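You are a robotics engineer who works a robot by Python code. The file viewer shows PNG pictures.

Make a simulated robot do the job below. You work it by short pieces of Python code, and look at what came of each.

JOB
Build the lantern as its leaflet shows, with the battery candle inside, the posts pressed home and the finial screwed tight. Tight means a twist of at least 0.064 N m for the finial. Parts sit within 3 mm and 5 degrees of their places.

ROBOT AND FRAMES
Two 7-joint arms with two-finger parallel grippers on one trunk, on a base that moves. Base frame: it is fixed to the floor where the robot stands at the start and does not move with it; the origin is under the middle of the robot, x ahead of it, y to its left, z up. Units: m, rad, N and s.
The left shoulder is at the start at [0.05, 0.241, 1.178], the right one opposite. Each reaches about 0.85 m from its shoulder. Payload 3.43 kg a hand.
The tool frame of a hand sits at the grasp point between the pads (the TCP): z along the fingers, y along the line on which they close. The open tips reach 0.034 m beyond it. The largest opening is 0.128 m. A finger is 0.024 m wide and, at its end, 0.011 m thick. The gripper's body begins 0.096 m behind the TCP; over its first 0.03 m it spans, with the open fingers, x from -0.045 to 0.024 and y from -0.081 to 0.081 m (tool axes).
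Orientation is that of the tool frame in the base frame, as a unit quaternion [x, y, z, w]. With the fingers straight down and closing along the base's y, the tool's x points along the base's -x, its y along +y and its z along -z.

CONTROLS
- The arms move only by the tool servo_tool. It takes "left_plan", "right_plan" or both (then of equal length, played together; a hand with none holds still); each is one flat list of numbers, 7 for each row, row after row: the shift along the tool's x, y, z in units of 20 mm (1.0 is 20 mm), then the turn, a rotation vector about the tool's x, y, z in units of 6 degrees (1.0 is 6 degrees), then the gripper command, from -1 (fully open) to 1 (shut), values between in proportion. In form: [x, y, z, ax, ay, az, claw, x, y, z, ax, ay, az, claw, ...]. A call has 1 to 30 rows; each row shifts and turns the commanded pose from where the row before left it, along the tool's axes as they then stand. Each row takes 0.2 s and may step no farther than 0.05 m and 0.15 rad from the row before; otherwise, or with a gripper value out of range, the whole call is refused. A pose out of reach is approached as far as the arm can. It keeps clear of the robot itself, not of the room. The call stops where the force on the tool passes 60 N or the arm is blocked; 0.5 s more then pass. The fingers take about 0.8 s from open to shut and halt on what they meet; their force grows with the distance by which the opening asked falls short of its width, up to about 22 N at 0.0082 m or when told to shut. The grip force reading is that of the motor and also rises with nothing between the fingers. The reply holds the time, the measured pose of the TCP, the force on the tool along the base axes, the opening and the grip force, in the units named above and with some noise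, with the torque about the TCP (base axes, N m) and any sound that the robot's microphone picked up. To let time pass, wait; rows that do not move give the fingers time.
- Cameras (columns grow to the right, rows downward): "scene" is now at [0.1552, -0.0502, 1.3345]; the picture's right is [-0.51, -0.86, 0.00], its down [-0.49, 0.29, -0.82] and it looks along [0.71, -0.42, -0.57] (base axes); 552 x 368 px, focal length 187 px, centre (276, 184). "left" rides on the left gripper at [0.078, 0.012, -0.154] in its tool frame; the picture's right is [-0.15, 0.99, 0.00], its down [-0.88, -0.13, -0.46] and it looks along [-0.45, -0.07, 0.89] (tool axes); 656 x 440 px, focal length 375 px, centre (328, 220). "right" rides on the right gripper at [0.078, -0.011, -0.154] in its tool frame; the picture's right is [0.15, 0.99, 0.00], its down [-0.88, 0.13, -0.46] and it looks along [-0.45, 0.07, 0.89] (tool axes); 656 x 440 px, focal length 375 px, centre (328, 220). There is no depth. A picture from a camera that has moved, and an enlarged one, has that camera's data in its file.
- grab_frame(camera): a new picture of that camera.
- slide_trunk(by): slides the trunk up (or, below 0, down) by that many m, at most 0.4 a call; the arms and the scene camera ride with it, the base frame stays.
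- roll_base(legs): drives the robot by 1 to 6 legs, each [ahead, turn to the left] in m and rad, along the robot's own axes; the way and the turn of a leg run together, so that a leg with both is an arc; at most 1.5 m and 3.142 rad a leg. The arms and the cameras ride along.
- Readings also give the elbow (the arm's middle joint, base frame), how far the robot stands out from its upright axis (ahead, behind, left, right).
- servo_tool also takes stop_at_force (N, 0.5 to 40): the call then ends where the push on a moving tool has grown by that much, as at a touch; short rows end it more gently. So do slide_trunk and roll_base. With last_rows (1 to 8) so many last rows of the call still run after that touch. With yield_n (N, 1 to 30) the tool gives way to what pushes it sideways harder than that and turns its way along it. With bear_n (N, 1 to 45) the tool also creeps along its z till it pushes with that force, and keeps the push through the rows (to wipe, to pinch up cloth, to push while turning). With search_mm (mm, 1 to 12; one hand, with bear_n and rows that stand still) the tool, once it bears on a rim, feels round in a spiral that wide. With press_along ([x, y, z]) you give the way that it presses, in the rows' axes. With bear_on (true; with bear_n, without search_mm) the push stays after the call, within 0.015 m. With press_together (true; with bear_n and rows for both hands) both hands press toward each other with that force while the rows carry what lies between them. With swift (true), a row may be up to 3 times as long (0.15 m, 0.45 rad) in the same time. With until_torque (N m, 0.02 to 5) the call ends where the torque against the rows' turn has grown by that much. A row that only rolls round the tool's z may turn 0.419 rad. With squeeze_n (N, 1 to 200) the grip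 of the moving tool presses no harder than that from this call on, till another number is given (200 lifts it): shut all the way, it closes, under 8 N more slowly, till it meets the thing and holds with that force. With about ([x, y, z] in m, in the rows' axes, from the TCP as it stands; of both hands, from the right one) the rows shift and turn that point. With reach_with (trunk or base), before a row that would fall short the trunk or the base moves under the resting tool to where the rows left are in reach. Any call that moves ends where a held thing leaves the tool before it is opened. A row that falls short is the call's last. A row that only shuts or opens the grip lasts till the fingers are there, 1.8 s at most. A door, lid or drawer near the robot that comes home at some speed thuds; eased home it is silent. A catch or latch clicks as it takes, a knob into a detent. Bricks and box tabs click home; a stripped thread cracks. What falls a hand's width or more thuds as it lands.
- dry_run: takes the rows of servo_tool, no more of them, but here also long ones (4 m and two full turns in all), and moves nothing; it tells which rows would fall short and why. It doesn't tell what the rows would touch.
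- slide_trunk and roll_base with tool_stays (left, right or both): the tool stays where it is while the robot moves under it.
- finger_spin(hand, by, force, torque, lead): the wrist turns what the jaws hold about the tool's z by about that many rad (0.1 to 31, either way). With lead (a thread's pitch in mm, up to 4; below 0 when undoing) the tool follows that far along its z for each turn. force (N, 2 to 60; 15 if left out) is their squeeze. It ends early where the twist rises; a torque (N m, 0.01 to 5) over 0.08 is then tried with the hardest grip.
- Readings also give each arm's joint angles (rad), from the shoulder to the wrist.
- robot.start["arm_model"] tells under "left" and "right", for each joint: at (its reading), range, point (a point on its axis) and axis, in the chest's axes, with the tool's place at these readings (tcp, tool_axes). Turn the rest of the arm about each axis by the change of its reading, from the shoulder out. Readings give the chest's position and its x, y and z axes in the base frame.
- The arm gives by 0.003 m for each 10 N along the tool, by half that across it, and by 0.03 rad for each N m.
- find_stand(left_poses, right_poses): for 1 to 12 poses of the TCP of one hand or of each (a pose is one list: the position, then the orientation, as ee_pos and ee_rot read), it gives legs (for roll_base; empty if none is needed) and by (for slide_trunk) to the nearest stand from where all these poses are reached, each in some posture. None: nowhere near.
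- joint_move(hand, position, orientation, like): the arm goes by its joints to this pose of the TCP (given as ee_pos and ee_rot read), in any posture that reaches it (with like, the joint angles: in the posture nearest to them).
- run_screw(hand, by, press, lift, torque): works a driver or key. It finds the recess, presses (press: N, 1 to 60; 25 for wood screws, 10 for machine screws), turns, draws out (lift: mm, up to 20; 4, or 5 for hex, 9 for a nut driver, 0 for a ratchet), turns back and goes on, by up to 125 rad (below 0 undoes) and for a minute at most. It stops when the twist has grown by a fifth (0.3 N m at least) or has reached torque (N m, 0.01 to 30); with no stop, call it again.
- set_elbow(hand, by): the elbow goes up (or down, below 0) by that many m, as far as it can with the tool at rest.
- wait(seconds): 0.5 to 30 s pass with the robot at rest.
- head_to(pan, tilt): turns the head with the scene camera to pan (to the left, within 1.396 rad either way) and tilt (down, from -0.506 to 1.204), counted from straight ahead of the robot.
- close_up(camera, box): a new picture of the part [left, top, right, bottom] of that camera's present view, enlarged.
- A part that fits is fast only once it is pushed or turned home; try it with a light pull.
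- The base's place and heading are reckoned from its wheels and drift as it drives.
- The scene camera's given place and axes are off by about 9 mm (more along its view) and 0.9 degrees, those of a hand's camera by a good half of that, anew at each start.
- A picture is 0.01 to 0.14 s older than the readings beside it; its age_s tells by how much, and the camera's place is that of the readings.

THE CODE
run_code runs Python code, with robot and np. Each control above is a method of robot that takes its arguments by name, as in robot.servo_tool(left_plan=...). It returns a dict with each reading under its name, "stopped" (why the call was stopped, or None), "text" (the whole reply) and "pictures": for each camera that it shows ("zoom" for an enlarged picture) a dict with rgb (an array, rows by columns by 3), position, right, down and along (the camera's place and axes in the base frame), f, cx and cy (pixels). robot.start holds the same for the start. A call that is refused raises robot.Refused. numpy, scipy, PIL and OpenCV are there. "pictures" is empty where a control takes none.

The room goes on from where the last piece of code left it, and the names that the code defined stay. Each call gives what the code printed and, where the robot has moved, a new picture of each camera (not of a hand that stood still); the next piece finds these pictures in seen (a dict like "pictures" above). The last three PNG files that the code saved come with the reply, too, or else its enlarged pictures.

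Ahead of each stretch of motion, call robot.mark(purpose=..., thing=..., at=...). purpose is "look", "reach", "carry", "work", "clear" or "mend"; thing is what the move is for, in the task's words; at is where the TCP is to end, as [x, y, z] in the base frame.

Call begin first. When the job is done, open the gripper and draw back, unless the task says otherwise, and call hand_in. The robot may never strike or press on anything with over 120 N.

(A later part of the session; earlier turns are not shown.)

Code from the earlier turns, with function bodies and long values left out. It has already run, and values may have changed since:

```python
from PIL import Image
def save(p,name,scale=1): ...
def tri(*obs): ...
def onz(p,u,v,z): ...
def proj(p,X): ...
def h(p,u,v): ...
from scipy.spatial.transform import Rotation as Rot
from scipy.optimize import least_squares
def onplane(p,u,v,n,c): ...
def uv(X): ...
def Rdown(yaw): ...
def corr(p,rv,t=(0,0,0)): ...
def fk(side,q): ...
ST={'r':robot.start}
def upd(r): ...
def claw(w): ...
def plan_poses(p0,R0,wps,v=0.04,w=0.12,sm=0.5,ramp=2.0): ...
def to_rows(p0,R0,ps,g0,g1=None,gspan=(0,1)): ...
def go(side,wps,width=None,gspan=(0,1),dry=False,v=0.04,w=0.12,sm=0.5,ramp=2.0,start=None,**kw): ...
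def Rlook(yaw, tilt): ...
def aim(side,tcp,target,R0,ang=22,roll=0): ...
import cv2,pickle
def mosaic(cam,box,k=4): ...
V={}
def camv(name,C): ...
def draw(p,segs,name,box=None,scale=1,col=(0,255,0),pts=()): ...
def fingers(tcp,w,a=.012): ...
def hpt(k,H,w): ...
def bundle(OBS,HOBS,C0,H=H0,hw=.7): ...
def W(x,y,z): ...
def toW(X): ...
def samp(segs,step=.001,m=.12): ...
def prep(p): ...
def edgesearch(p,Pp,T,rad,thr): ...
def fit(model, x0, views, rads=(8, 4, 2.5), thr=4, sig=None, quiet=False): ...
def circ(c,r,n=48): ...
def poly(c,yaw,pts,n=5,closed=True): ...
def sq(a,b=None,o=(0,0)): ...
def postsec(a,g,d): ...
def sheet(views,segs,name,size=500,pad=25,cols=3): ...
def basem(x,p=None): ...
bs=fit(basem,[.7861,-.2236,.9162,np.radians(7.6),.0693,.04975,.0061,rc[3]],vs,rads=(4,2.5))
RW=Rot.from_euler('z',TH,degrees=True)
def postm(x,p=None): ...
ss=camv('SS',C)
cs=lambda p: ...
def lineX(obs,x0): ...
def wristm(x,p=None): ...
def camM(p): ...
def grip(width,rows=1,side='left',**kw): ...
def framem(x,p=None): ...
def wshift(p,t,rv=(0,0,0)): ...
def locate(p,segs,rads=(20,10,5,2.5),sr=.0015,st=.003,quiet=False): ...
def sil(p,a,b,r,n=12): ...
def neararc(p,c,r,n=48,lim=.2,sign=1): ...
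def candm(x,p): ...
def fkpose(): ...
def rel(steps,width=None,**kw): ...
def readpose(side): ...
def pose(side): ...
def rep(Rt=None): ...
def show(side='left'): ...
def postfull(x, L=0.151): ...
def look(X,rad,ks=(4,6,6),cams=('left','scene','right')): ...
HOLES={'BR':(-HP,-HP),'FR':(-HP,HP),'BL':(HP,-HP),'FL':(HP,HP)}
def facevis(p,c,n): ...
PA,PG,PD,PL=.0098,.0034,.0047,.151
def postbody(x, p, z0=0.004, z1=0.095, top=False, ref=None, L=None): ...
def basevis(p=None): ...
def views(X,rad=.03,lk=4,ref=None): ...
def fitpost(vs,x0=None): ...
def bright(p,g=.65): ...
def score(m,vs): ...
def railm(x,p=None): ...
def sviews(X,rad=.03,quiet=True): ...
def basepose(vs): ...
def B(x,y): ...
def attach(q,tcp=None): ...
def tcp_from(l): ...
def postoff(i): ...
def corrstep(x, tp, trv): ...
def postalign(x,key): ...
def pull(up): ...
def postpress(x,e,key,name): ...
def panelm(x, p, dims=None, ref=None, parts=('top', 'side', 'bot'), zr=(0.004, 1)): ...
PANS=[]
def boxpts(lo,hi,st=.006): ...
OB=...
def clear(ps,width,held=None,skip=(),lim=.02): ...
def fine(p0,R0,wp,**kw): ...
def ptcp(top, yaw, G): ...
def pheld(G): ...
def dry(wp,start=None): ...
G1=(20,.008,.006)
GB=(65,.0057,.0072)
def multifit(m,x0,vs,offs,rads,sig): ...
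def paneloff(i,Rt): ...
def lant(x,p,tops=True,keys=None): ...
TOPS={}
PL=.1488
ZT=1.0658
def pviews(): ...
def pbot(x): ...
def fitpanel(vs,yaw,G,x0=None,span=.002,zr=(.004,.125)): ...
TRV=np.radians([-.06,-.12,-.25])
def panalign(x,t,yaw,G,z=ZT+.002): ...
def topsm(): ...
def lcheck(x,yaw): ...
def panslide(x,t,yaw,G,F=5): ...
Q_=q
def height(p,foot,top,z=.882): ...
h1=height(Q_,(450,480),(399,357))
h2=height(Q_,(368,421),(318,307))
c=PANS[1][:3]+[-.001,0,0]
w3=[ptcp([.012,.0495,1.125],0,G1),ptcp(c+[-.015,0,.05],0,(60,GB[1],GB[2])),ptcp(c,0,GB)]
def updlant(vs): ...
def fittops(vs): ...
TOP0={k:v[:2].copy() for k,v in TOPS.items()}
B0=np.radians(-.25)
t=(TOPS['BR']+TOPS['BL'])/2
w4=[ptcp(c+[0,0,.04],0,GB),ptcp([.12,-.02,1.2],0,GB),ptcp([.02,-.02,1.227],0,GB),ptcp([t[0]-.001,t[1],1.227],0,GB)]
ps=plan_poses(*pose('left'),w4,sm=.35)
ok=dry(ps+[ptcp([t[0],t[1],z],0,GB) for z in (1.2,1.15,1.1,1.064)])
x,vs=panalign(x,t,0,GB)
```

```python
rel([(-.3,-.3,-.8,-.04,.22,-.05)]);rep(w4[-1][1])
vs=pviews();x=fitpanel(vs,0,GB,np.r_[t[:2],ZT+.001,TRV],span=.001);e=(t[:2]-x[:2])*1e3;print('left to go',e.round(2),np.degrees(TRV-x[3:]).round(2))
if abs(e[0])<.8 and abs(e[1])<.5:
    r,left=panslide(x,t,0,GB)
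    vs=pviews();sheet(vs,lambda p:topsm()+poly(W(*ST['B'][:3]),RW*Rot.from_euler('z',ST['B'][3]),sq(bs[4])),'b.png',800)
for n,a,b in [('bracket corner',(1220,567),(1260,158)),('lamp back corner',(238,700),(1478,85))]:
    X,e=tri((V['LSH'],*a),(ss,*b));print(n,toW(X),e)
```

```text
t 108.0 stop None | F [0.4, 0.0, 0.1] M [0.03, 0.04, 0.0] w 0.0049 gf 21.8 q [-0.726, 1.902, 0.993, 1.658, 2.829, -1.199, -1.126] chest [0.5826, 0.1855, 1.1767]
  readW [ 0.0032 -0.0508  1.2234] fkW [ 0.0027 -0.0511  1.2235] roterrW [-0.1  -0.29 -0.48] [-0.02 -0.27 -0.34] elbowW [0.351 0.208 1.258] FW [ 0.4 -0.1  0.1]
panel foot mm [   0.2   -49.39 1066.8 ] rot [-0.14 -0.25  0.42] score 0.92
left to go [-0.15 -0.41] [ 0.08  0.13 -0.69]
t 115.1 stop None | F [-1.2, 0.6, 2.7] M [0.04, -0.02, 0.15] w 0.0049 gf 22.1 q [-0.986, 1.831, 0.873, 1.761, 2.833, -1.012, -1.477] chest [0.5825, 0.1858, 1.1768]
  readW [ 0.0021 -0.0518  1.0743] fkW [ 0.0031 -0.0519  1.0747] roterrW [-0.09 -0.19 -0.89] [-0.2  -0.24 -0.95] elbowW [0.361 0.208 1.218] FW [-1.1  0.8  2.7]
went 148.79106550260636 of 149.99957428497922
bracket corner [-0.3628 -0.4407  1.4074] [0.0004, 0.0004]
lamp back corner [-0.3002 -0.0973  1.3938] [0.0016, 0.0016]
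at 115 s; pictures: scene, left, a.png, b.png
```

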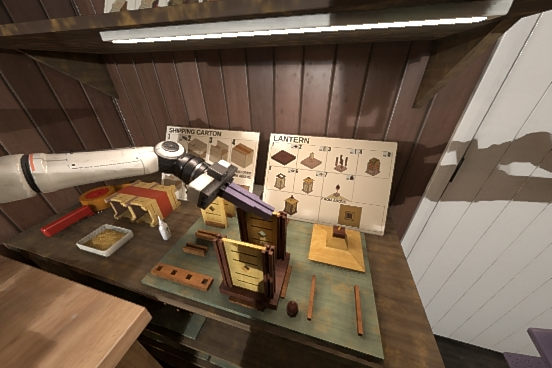

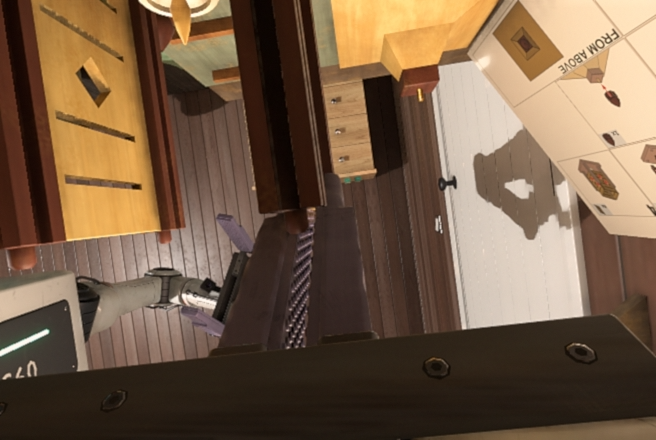

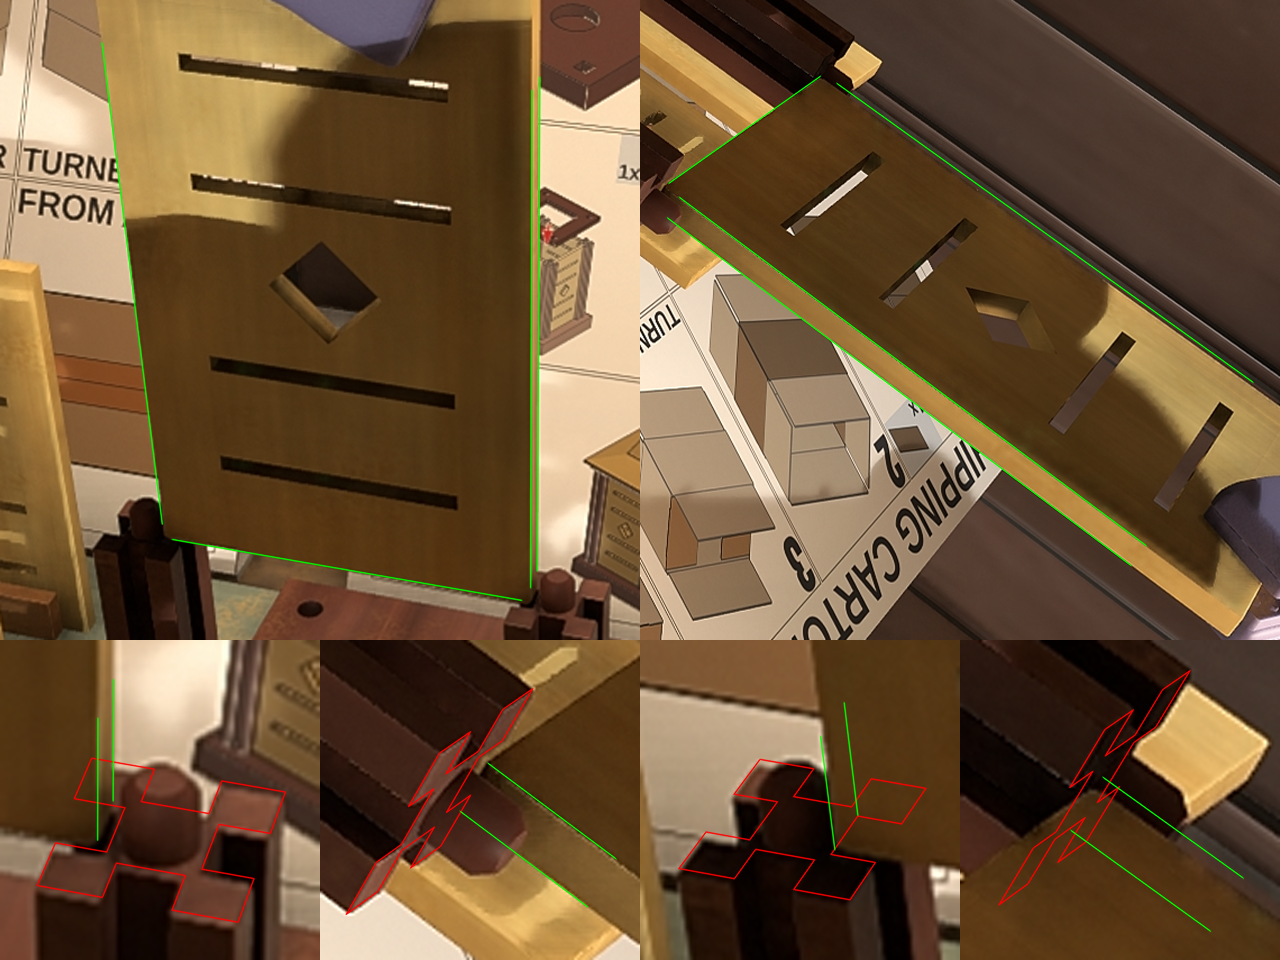

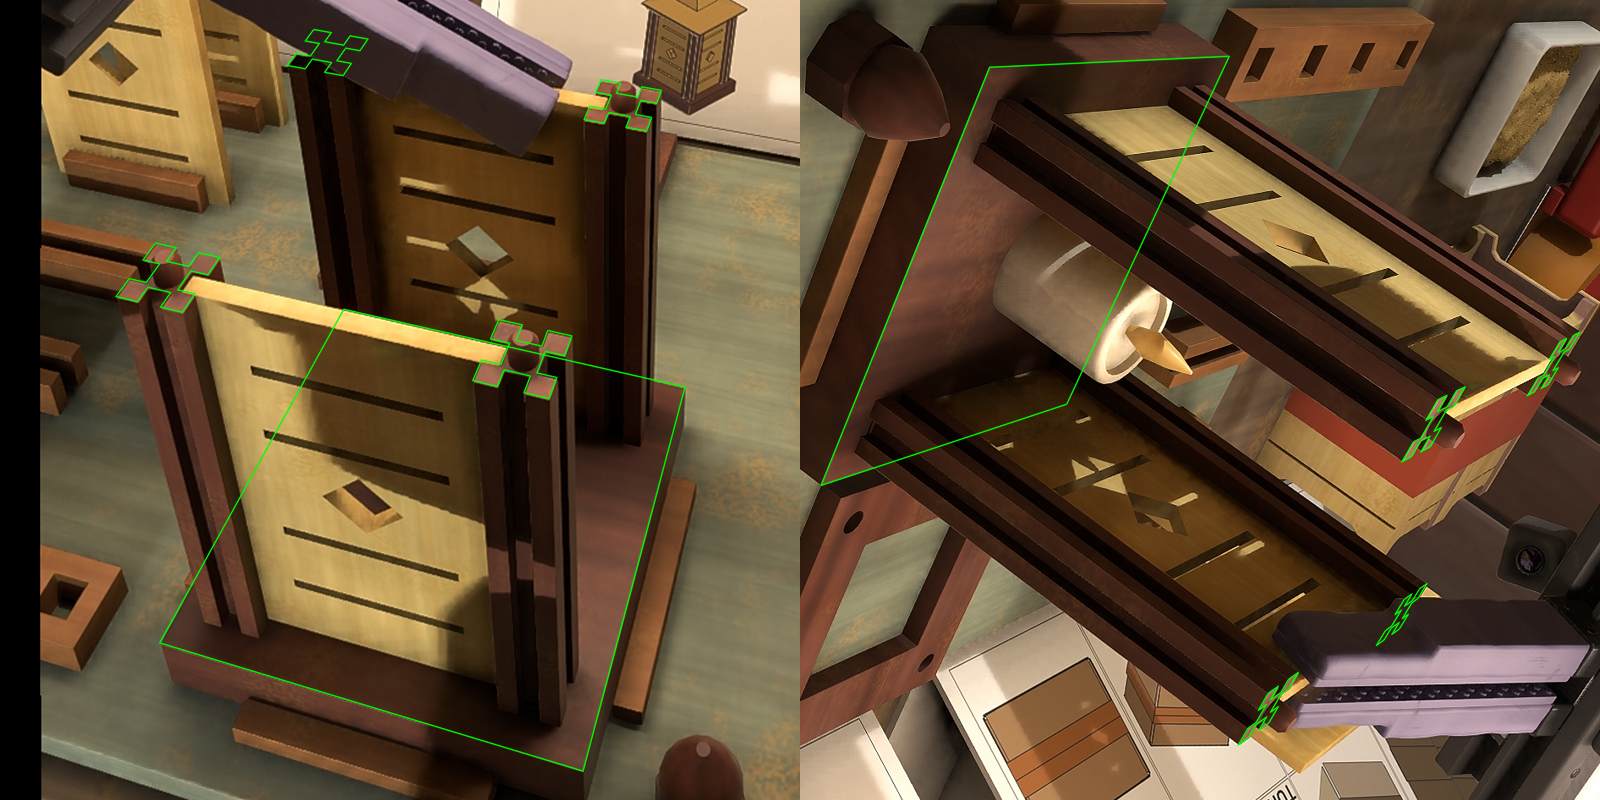

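```python
OB['back']=([-.044,-.053,.9],[.045,-.046,1.065]);OB['shelf']=([-.42,-.45,1.406],[.9,-.04,1.434]);OB['lamp']=([-.31,-.11,1.389],[.34,-.068,1.406])
G2=(15,.007,.006)
c=PANS[2][:3]+[-.001,0,0]
robot.mark(purpose='clear',thing='second panel',at=list(ptcp([.01,-.05,1.105],0,GB)[0]))
grip(.028)
robot.mark(purpose='reach',thing='third panel',at=list(ptcp(c,0,G2)[0]))
w5=[ptcp([.005,-.05,1.108],0,GB),ptcp([.1,-.09,1.105],0,(42,.007,.006)),ptcp(c+[-.008,0,.042],0,(19,.007,.006)),ptcp(c,0,G2)]
clear(fine(*pose('left'),w5,sm=.35),.028)
go('left',w5,sm=.35);rep(w5[-1][1])
xp=paneloff(2,w5[-1][1])
vs=sviews([W(a,b,1.07) for a,b in HOLES.values()]);fittops(vs)
def pantop(vs,k1,k2,yaw):
    t=(TOPS[k1]+TOPS[k2])/2;x0=np.r_[t[:2],1.0648,0,0,np.radians(yaw)+TRV[2]]
    def m(x,p):
        return panelm(np.r_[x,x0[3:]],p,(.038,.003,.148),x0,('top',))
    x=fit(m,x0[:3],vs,rads=(5,2.5),sig=[.0002,.0002,.005],quiet=True);print(k1,k2,'panel top',(x*1e3).round(2),'posts',ZT)
pantop(vs,'FL','FR',0);pantop(vs,'BL','BR',0)
```

```text
t 116.0 stop None | F [1.1, -0.6, 1.1] M [0.02, -0.02, -0.05] w 0.028 gf 0.1 q [-0.988, 1.831, 0.873, 1.761, 2.833, -1.012, -1.478] chest [0.5825, 0.1856, 1.1767]
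  clear: [(('fing', 'pinBL'), np.float64(7.6), 12), (('fing', 'back'), np.float64(8.2), 0), (('fing', 'pan2'), np.float64(10.2), 27), (('fing', 'postBR'), np.float64(10.4), 0), (('fing', 'postBL'), np.float64(13.3), 0), (('fing', 'pinBR'), np.float64(16.1), 0)]
t 118.5 stop None | F [0.1, -0.5, -0.1] M [0.02, 0.02, -0.01] w 0.028 gf 0.0 q [-0.813, 2.115, 0.707, 1.246, 2.229, -1.475, -1.374] chest [0.5824, 0.1855, 1.1768]
  readW [ 0.2061 -0.1307  1.0486] fkW [ 0.2056 -0.1313  1.049 ] roterrW [ 0.28 -0.16 -0.12] [ 0.31 -0.16 -0.2 ] elbowW [0.311 0.165 1.282] FW [ 0.  -0.5 -0.1]
panel seen from the hand, minus its known place [-0.36 -1.49 -0.81] rot [0.12 0.46 0.05] score 0.66 from TCP [-7.43 -1.68 -6.07]
fit [(408, 440, 0.49), (248, 280, 0.35)]
tops moved [ 0.04 -0.09] -0.06
FL FR panel top [   0.67   50.42 1065.79] posts 1.0658
BL BR panel top [  -0.47  -49.19 1065.7 ] posts 1.0658
at 119 s; pictures: scene, left, b.png
```

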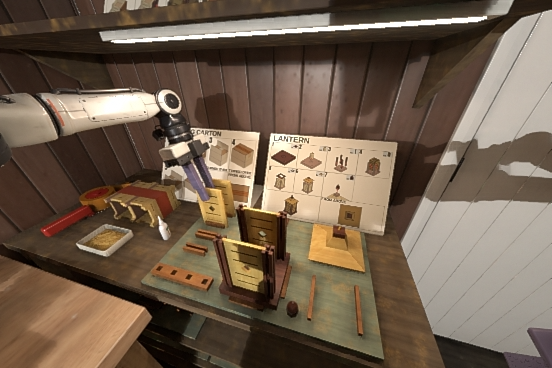

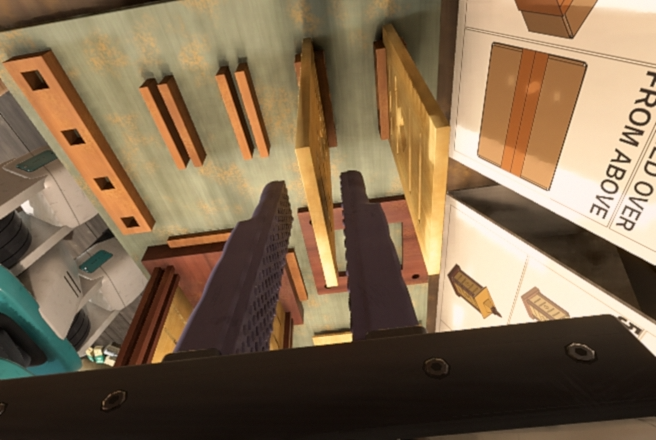

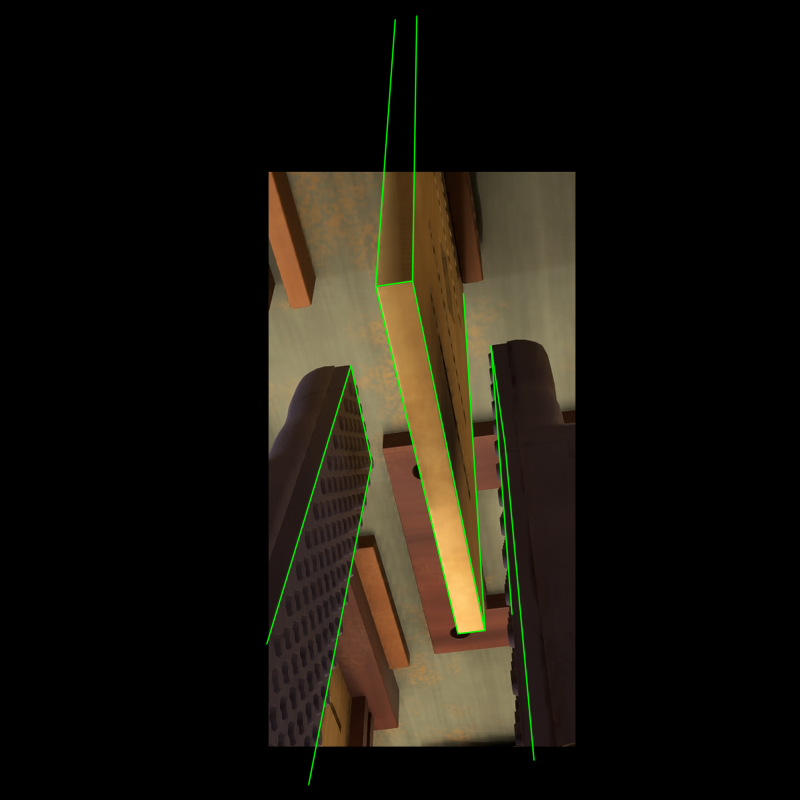

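```python
t=(TOPS['BR']+TOPS['FR'])/2
w6=[ptcp(c+[0,-.001,.038],0,G2),ptcp([.18,.0,1.105],35,G2),ptcp([.11,.025,1.24],80,G2),ptcp([t[0]+.012,t[1]+.002,1.238],90,G2),ptcp([t[0]-.001,t[1],1.228],90,G2)]
clear(fine(*pose('left'),w6,sm=.35),.006,pheld(G2),skip=('pan2',))
ok=dry(plan_poses(*pose('left'),w6,sm=.35)+[ptcp([t[0],t[1],z],90,G2) for z in (1.18,1.12,1.064)])
if ok:
    rel([(0,-1.3,0)],width=.018);grip(0);rep(w5[-1][1])
    assert .004<ST['r']['left_gripper_width']<.0075
    robot.mark(purpose='carry',thing='third panel',at=list(ptcp([*t[:2],1.0646],90,G2)[0]))
    go('left',w6,sm=.35);rep(w6[-1][1]);OB.pop('pan2')
    vs=pviews();x=fitpanel(vs,90,G2);print('target',t*1e3);l=lcheck(x,90)
```

```text
clear: [(('held', 'slot2'), np.float64(0.0), 0), (('held', 'board'), np.float64(3.5), 0), (('held', 'pinBR'), np.float64(7.2), 56), (('held', 'pinFR'), np.float64(7.2), 56), (('held', 'postBR'), np.float64(15.2), 56), (('held', 'postFR'), np.float64(15.2), 56), (('held', 'back'), np.float64(16.5), 56), (('held', 'front'), np.float64(16.5), 56), (('held', 'pinFL'), np.float64(18.2), 45)]
  dry: every row is in reach
t 119.2 stop None | F [0.5, -0.2, -0.5] M [-0.03, 0.0, -0.01] w 0.0181 gf 0.1 q [-0.817, 2.121, 0.709, 1.241, 2.231, -1.473, -1.375] chest [0.5825, 0.1856, 1.1768]
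t 119.8 stop None | F [0.4, -0.2, 0.8] M [-0.01, -0.02, 0.0] w 0.0048 gf 21.4 q [-0.817, 2.119, 0.709, 1.241, 2.231, -1.471, -1.374] chest [0.5825, 0.1855, 1.1768]
  readW [ 0.2046 -0.1314  1.0501] fkW [ 0.205  -0.1333  1.0492] roterrW [ 0.28 -0.16 -0.12] [ 0.11 -0.12 -0.08] elbowW [0.313 0.162 1.282] FW [ 0.4 -0.3  0.8]
  >> left_mean force: [-0.13, 0.15, 0.41]
t 124.1 stop None | F [-0.5, 0.1, 0.0] M [-0.02, -0.01, 0.0] w 0.0048 gf 21.8 q [-0.461, 2.532, 1.134, 1.772, 2.225, -1.592, 1.169] chest [0.5825, 0.1856, 1.1769]
  readW [-0.0493  0.0068  1.2357] fkW [-0.0496  0.0068  1.2348] roterrW [ 0.11  0.25 -0.03] [-0.01  0.14  0.02] elbowW [0.221 0.19  1.407] FW [-0.5  0.2  0. ]
panel foot mm [ -49.01    1.61 1080.39] rot [-0.28 -0.01 -0.2 ] score 0.88
target [ -49.4138   -0.0099 1065.8   ]
hand cam score 0.6 TCP by vision [-0.0481  0.0076  1.2332]
at 124 s; pictures: scene, left, a.png, b.png
```

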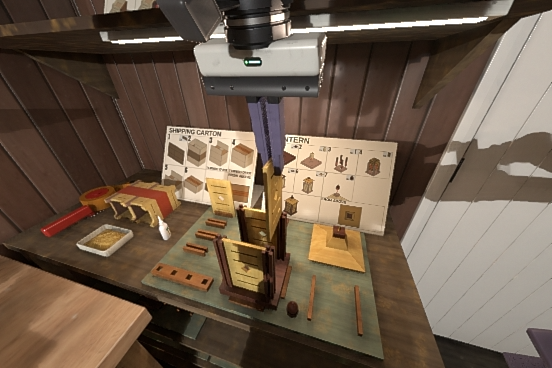

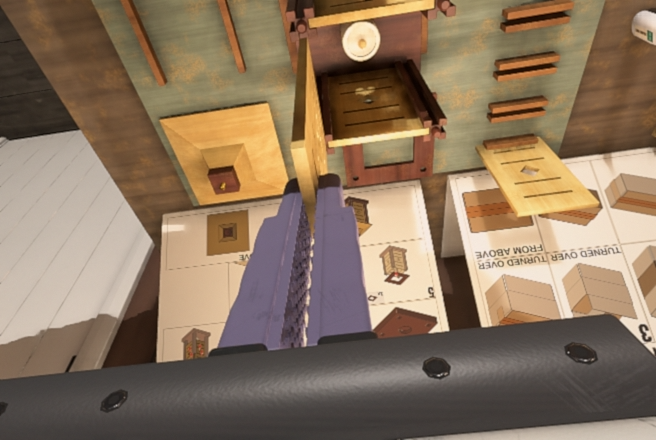

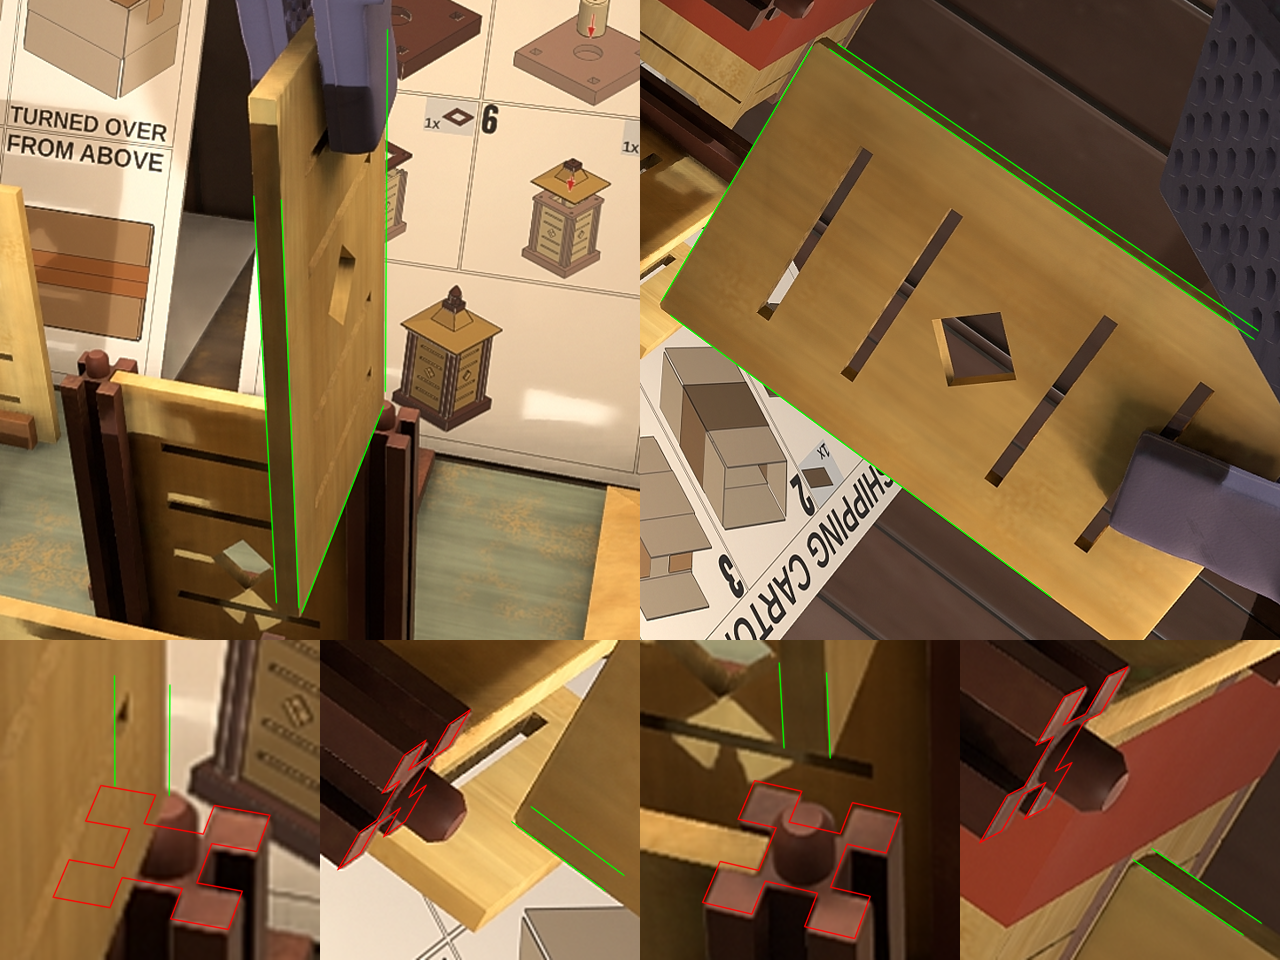

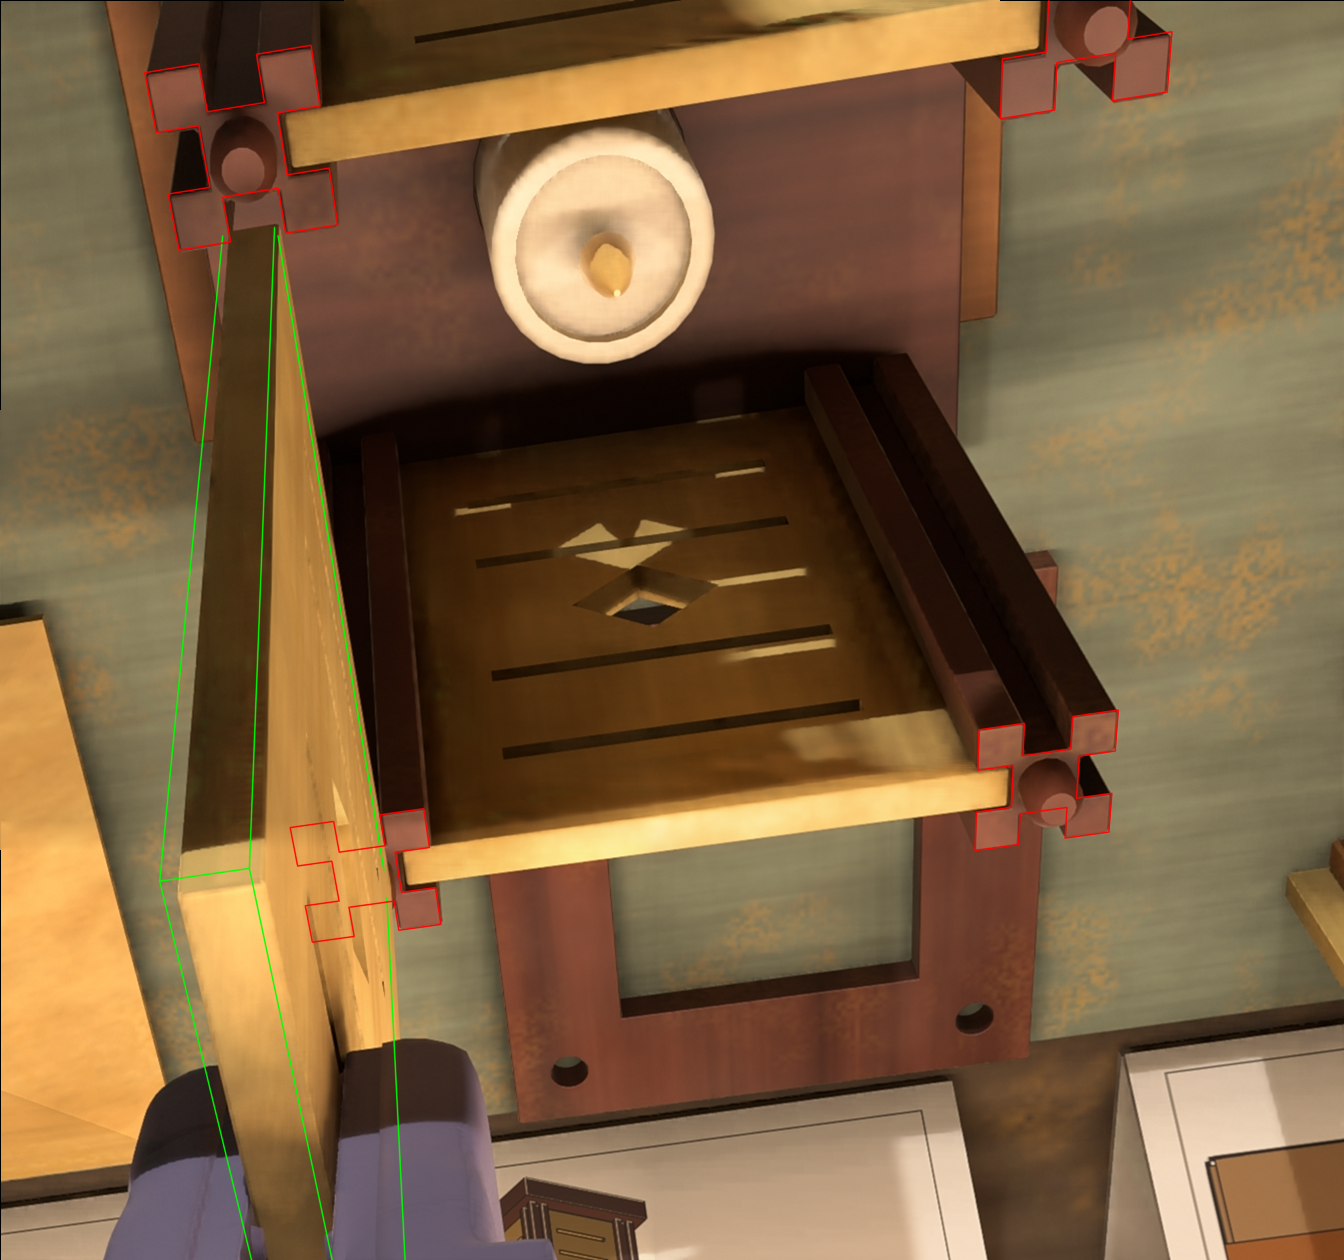

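```python
x[3:]=TRV;x[0]+=.00015
x,vs=panalign(x,t,90,G2);l=lcheck(x,90)
e=(t[:2]-x[:2])*1e3
```

```text
corr [ -0.55  -1.62 -12.59   0.     0.     0.  ]
t 125.0 stop None | F [-0.5, -0.4, -0.3] M [-0.01, 0.04, 0.02] w 0.0048 gf 22.3 q [-0.469, 2.525, 1.121, 1.806, 2.213, -1.56, 1.182] chest [0.5825, 0.1855, 1.177]
  readW [-0.0501  0.0072  1.2221] fkW [-0.0507  0.006   1.2226] roterrW [ 0.1   0.07 -0.17] [-0.02  0.2  -0.12] elbowW [0.222 0.189 1.406] FW [-0.5 -0.3 -0.3]
panel foot mm [ -49.44    0.49 1068.31] rot [-0.31 -0.01 -0.21] score 0.89
left to go [ 0.03 -0.5 ] [ 0.25 -0.11 -0.1 ]
hand cam score 0.58 TCP by vision [-0.0486  0.0073  1.2219]
at 125 s; pictures: scene, left, a.png, b.png
```

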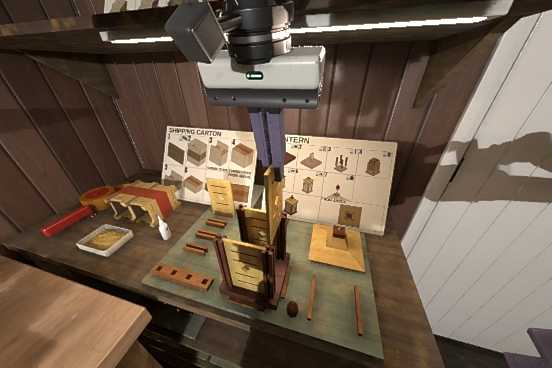

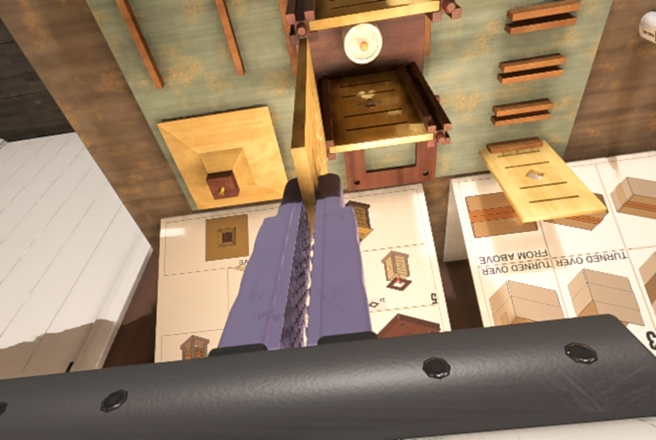

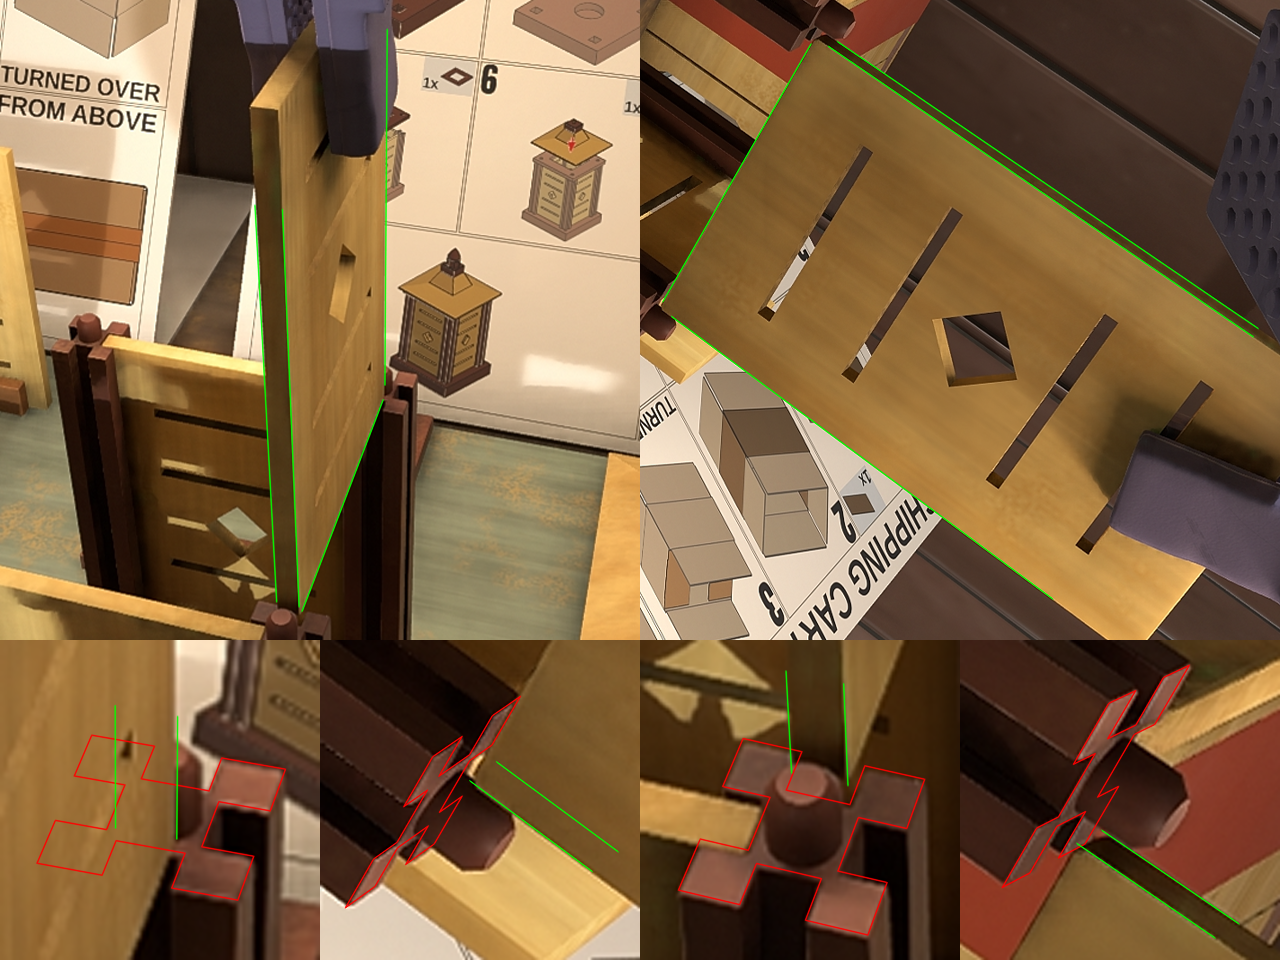

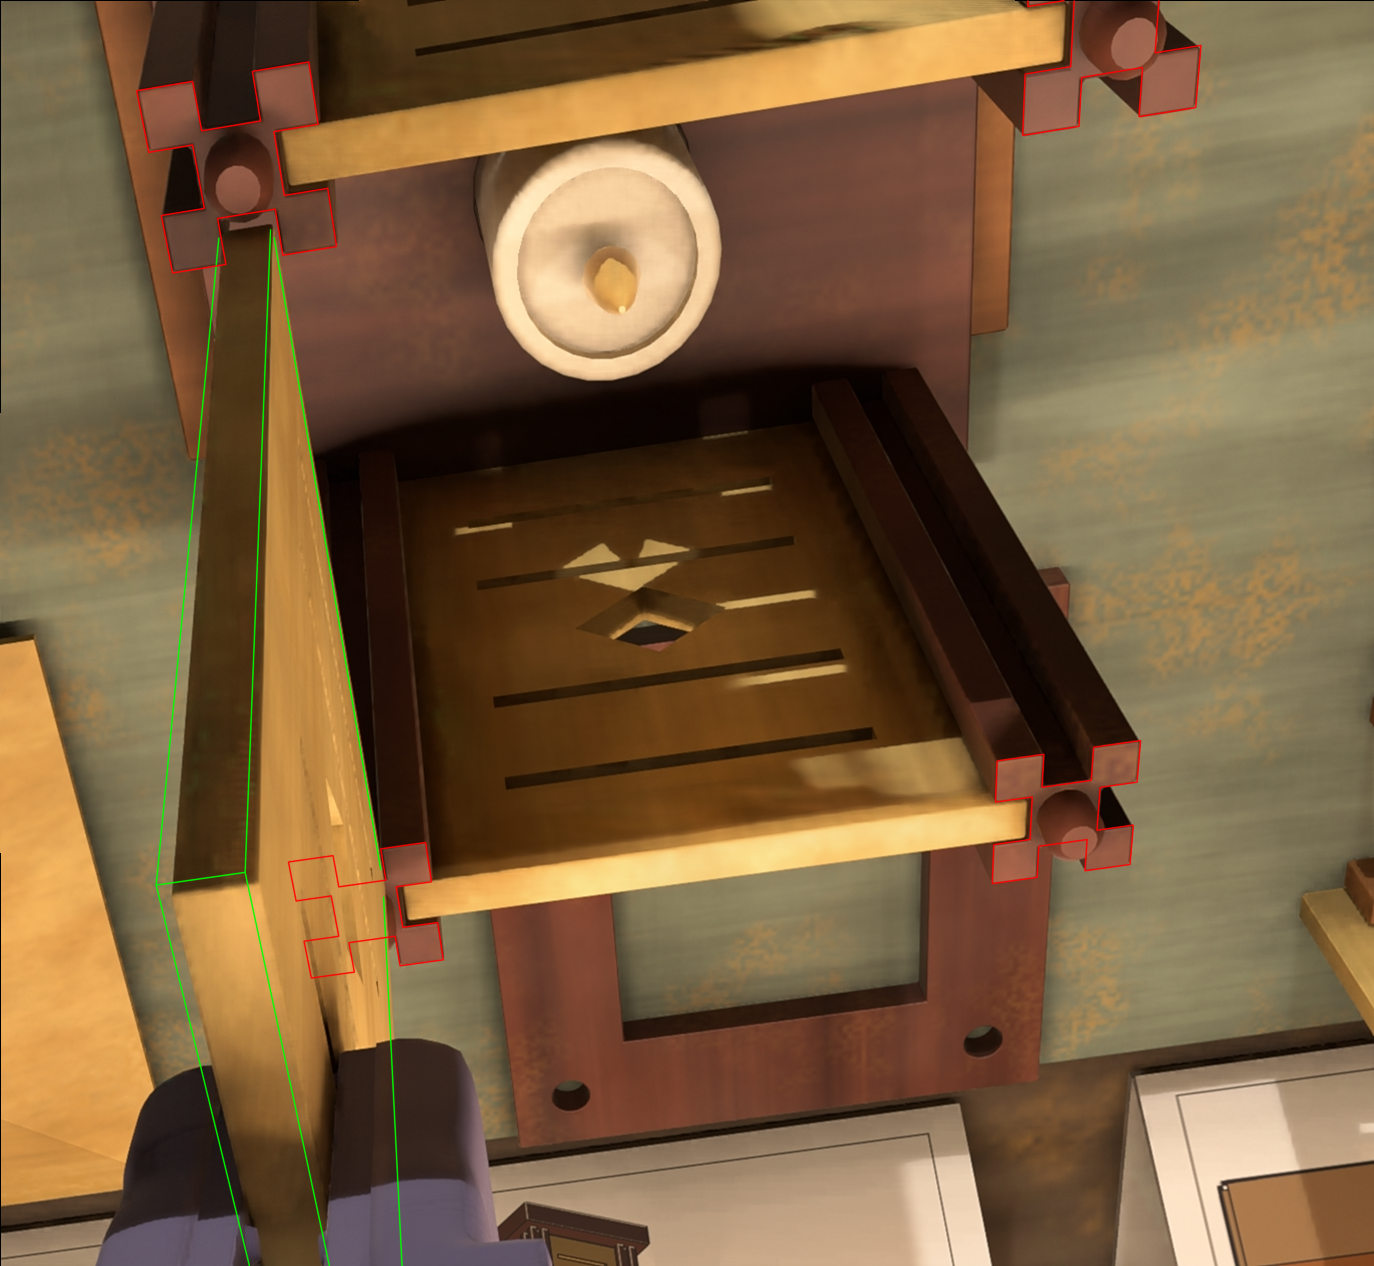

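```python
x[3:]=TRV+(x[3:]-TRV)*.5
r,left=panslide(x,t,90,G2)
vs=pviews();sheet(vs,lambda p:topsm()+poly(W(*ST['B'][:3]),RW*Rot.from_euler('z',ST['B'][3]),sq(bs[4])),'b.png',800);
```

```text
t 126.3 stop stopped in row 4 (left hand): the force on the tool changed by as much as was asked; the commanded pose now lies on the row's line, as far along as the tool got | F [0.0, -0.4, -0.1] M [0.02, 0.02, 0.0] w 0.0048 gf 22.0 q [-0.469, 2.524, 1.115, 1.813, 2.211, -1.552, 1.185] chest [0.5825, 0.1855, 1.177]
  readW [-0.0504  0.0061  1.219 ] fkW [-0.0505  0.0057  1.2199] roterrW [ 0.11  0.23 -0.19] [-0.02  0.2  -0.03] elbowW [0.222 0.189 1.406] FW [-0.1 -0.4 -0.1]
  >> stopped in row 4 (left hand): the force on the tool changed by as much as was asked; the commanded pose now lies on the row's line, as far along as the tool got
went 2.7121937248111294 of 151.50759641437915
at 126 s; pictures: scene, b.png
```

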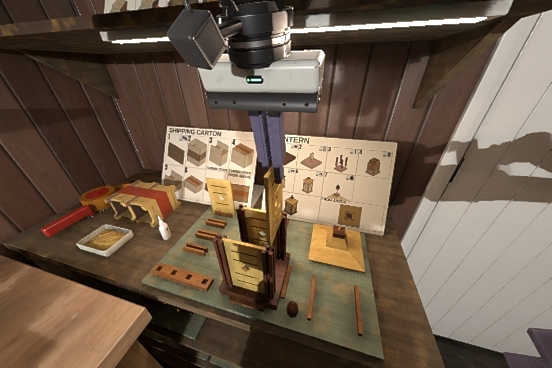

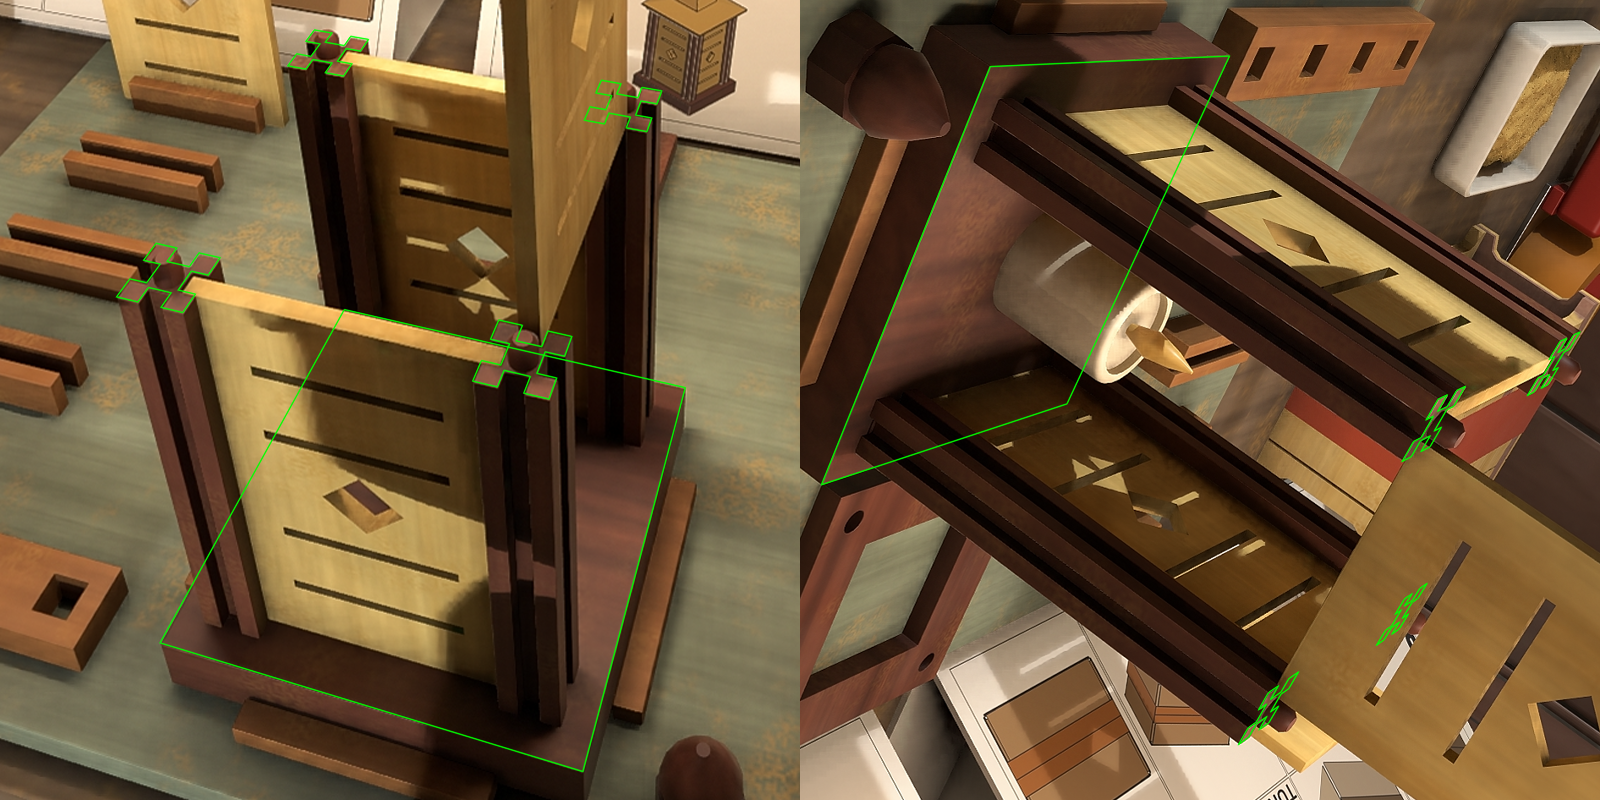

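```python
fittops(vs);t=(TOPS['BR']+TOPS['FR'])/2
x=fitpanel(vs,90,G2,np.r_[t[:2],ZT,TRV],span=.0007);print('target',t*1e3,TOPS['BR']*1e3,TOPS['FR']*1e3)
l=lcheck(x,90)
def crop(p,X,r,size=600,g=.7,segs=()):
    a=proj(p,X);hw=int(r*p['f']/((X-p['position'])@p['along']));q=bright(p,g)
    q['rgb']=cv2.warpAffine(q['rgb'],np.array([[1,0,hw-int(a[0])],[0,1,hw-int(a[1])]],float),(2*hw,2*hw));q['cx']=p['cx']+hw-int(a[0]);q['cy']=p['cy']+hw-int(a[1])
    return cv2.resize(draw(q,segs,None,scale=size/(2*hw)),(size,size))
Image.fromarray(np.concatenate([np.concatenate([crop(p,W(*TOPS[k]),.016) for p in [l]+vs],1) for k in ('FR','BR')])).save('c.png')
```

```text
fit [(390, 440, 0.42), (226, 280, 0.37)]
tops moved [-0.24  0.32] -0.02
panel foot mm [ -49.54    0.77 1064.91] rot [-0.27  0.05 -0.2 ] score 0.89
target [ -49.6921    0.3581 1065.8   ] [ -49.9589  -49.3151 1065.8   ] [ -49.4252   50.0312 1065.8   ]
hand cam score 0.59 TCP by vision [-0.0487  0.0079  1.2181]
at 126 s; pictures: a.png, b.png, c.png
```

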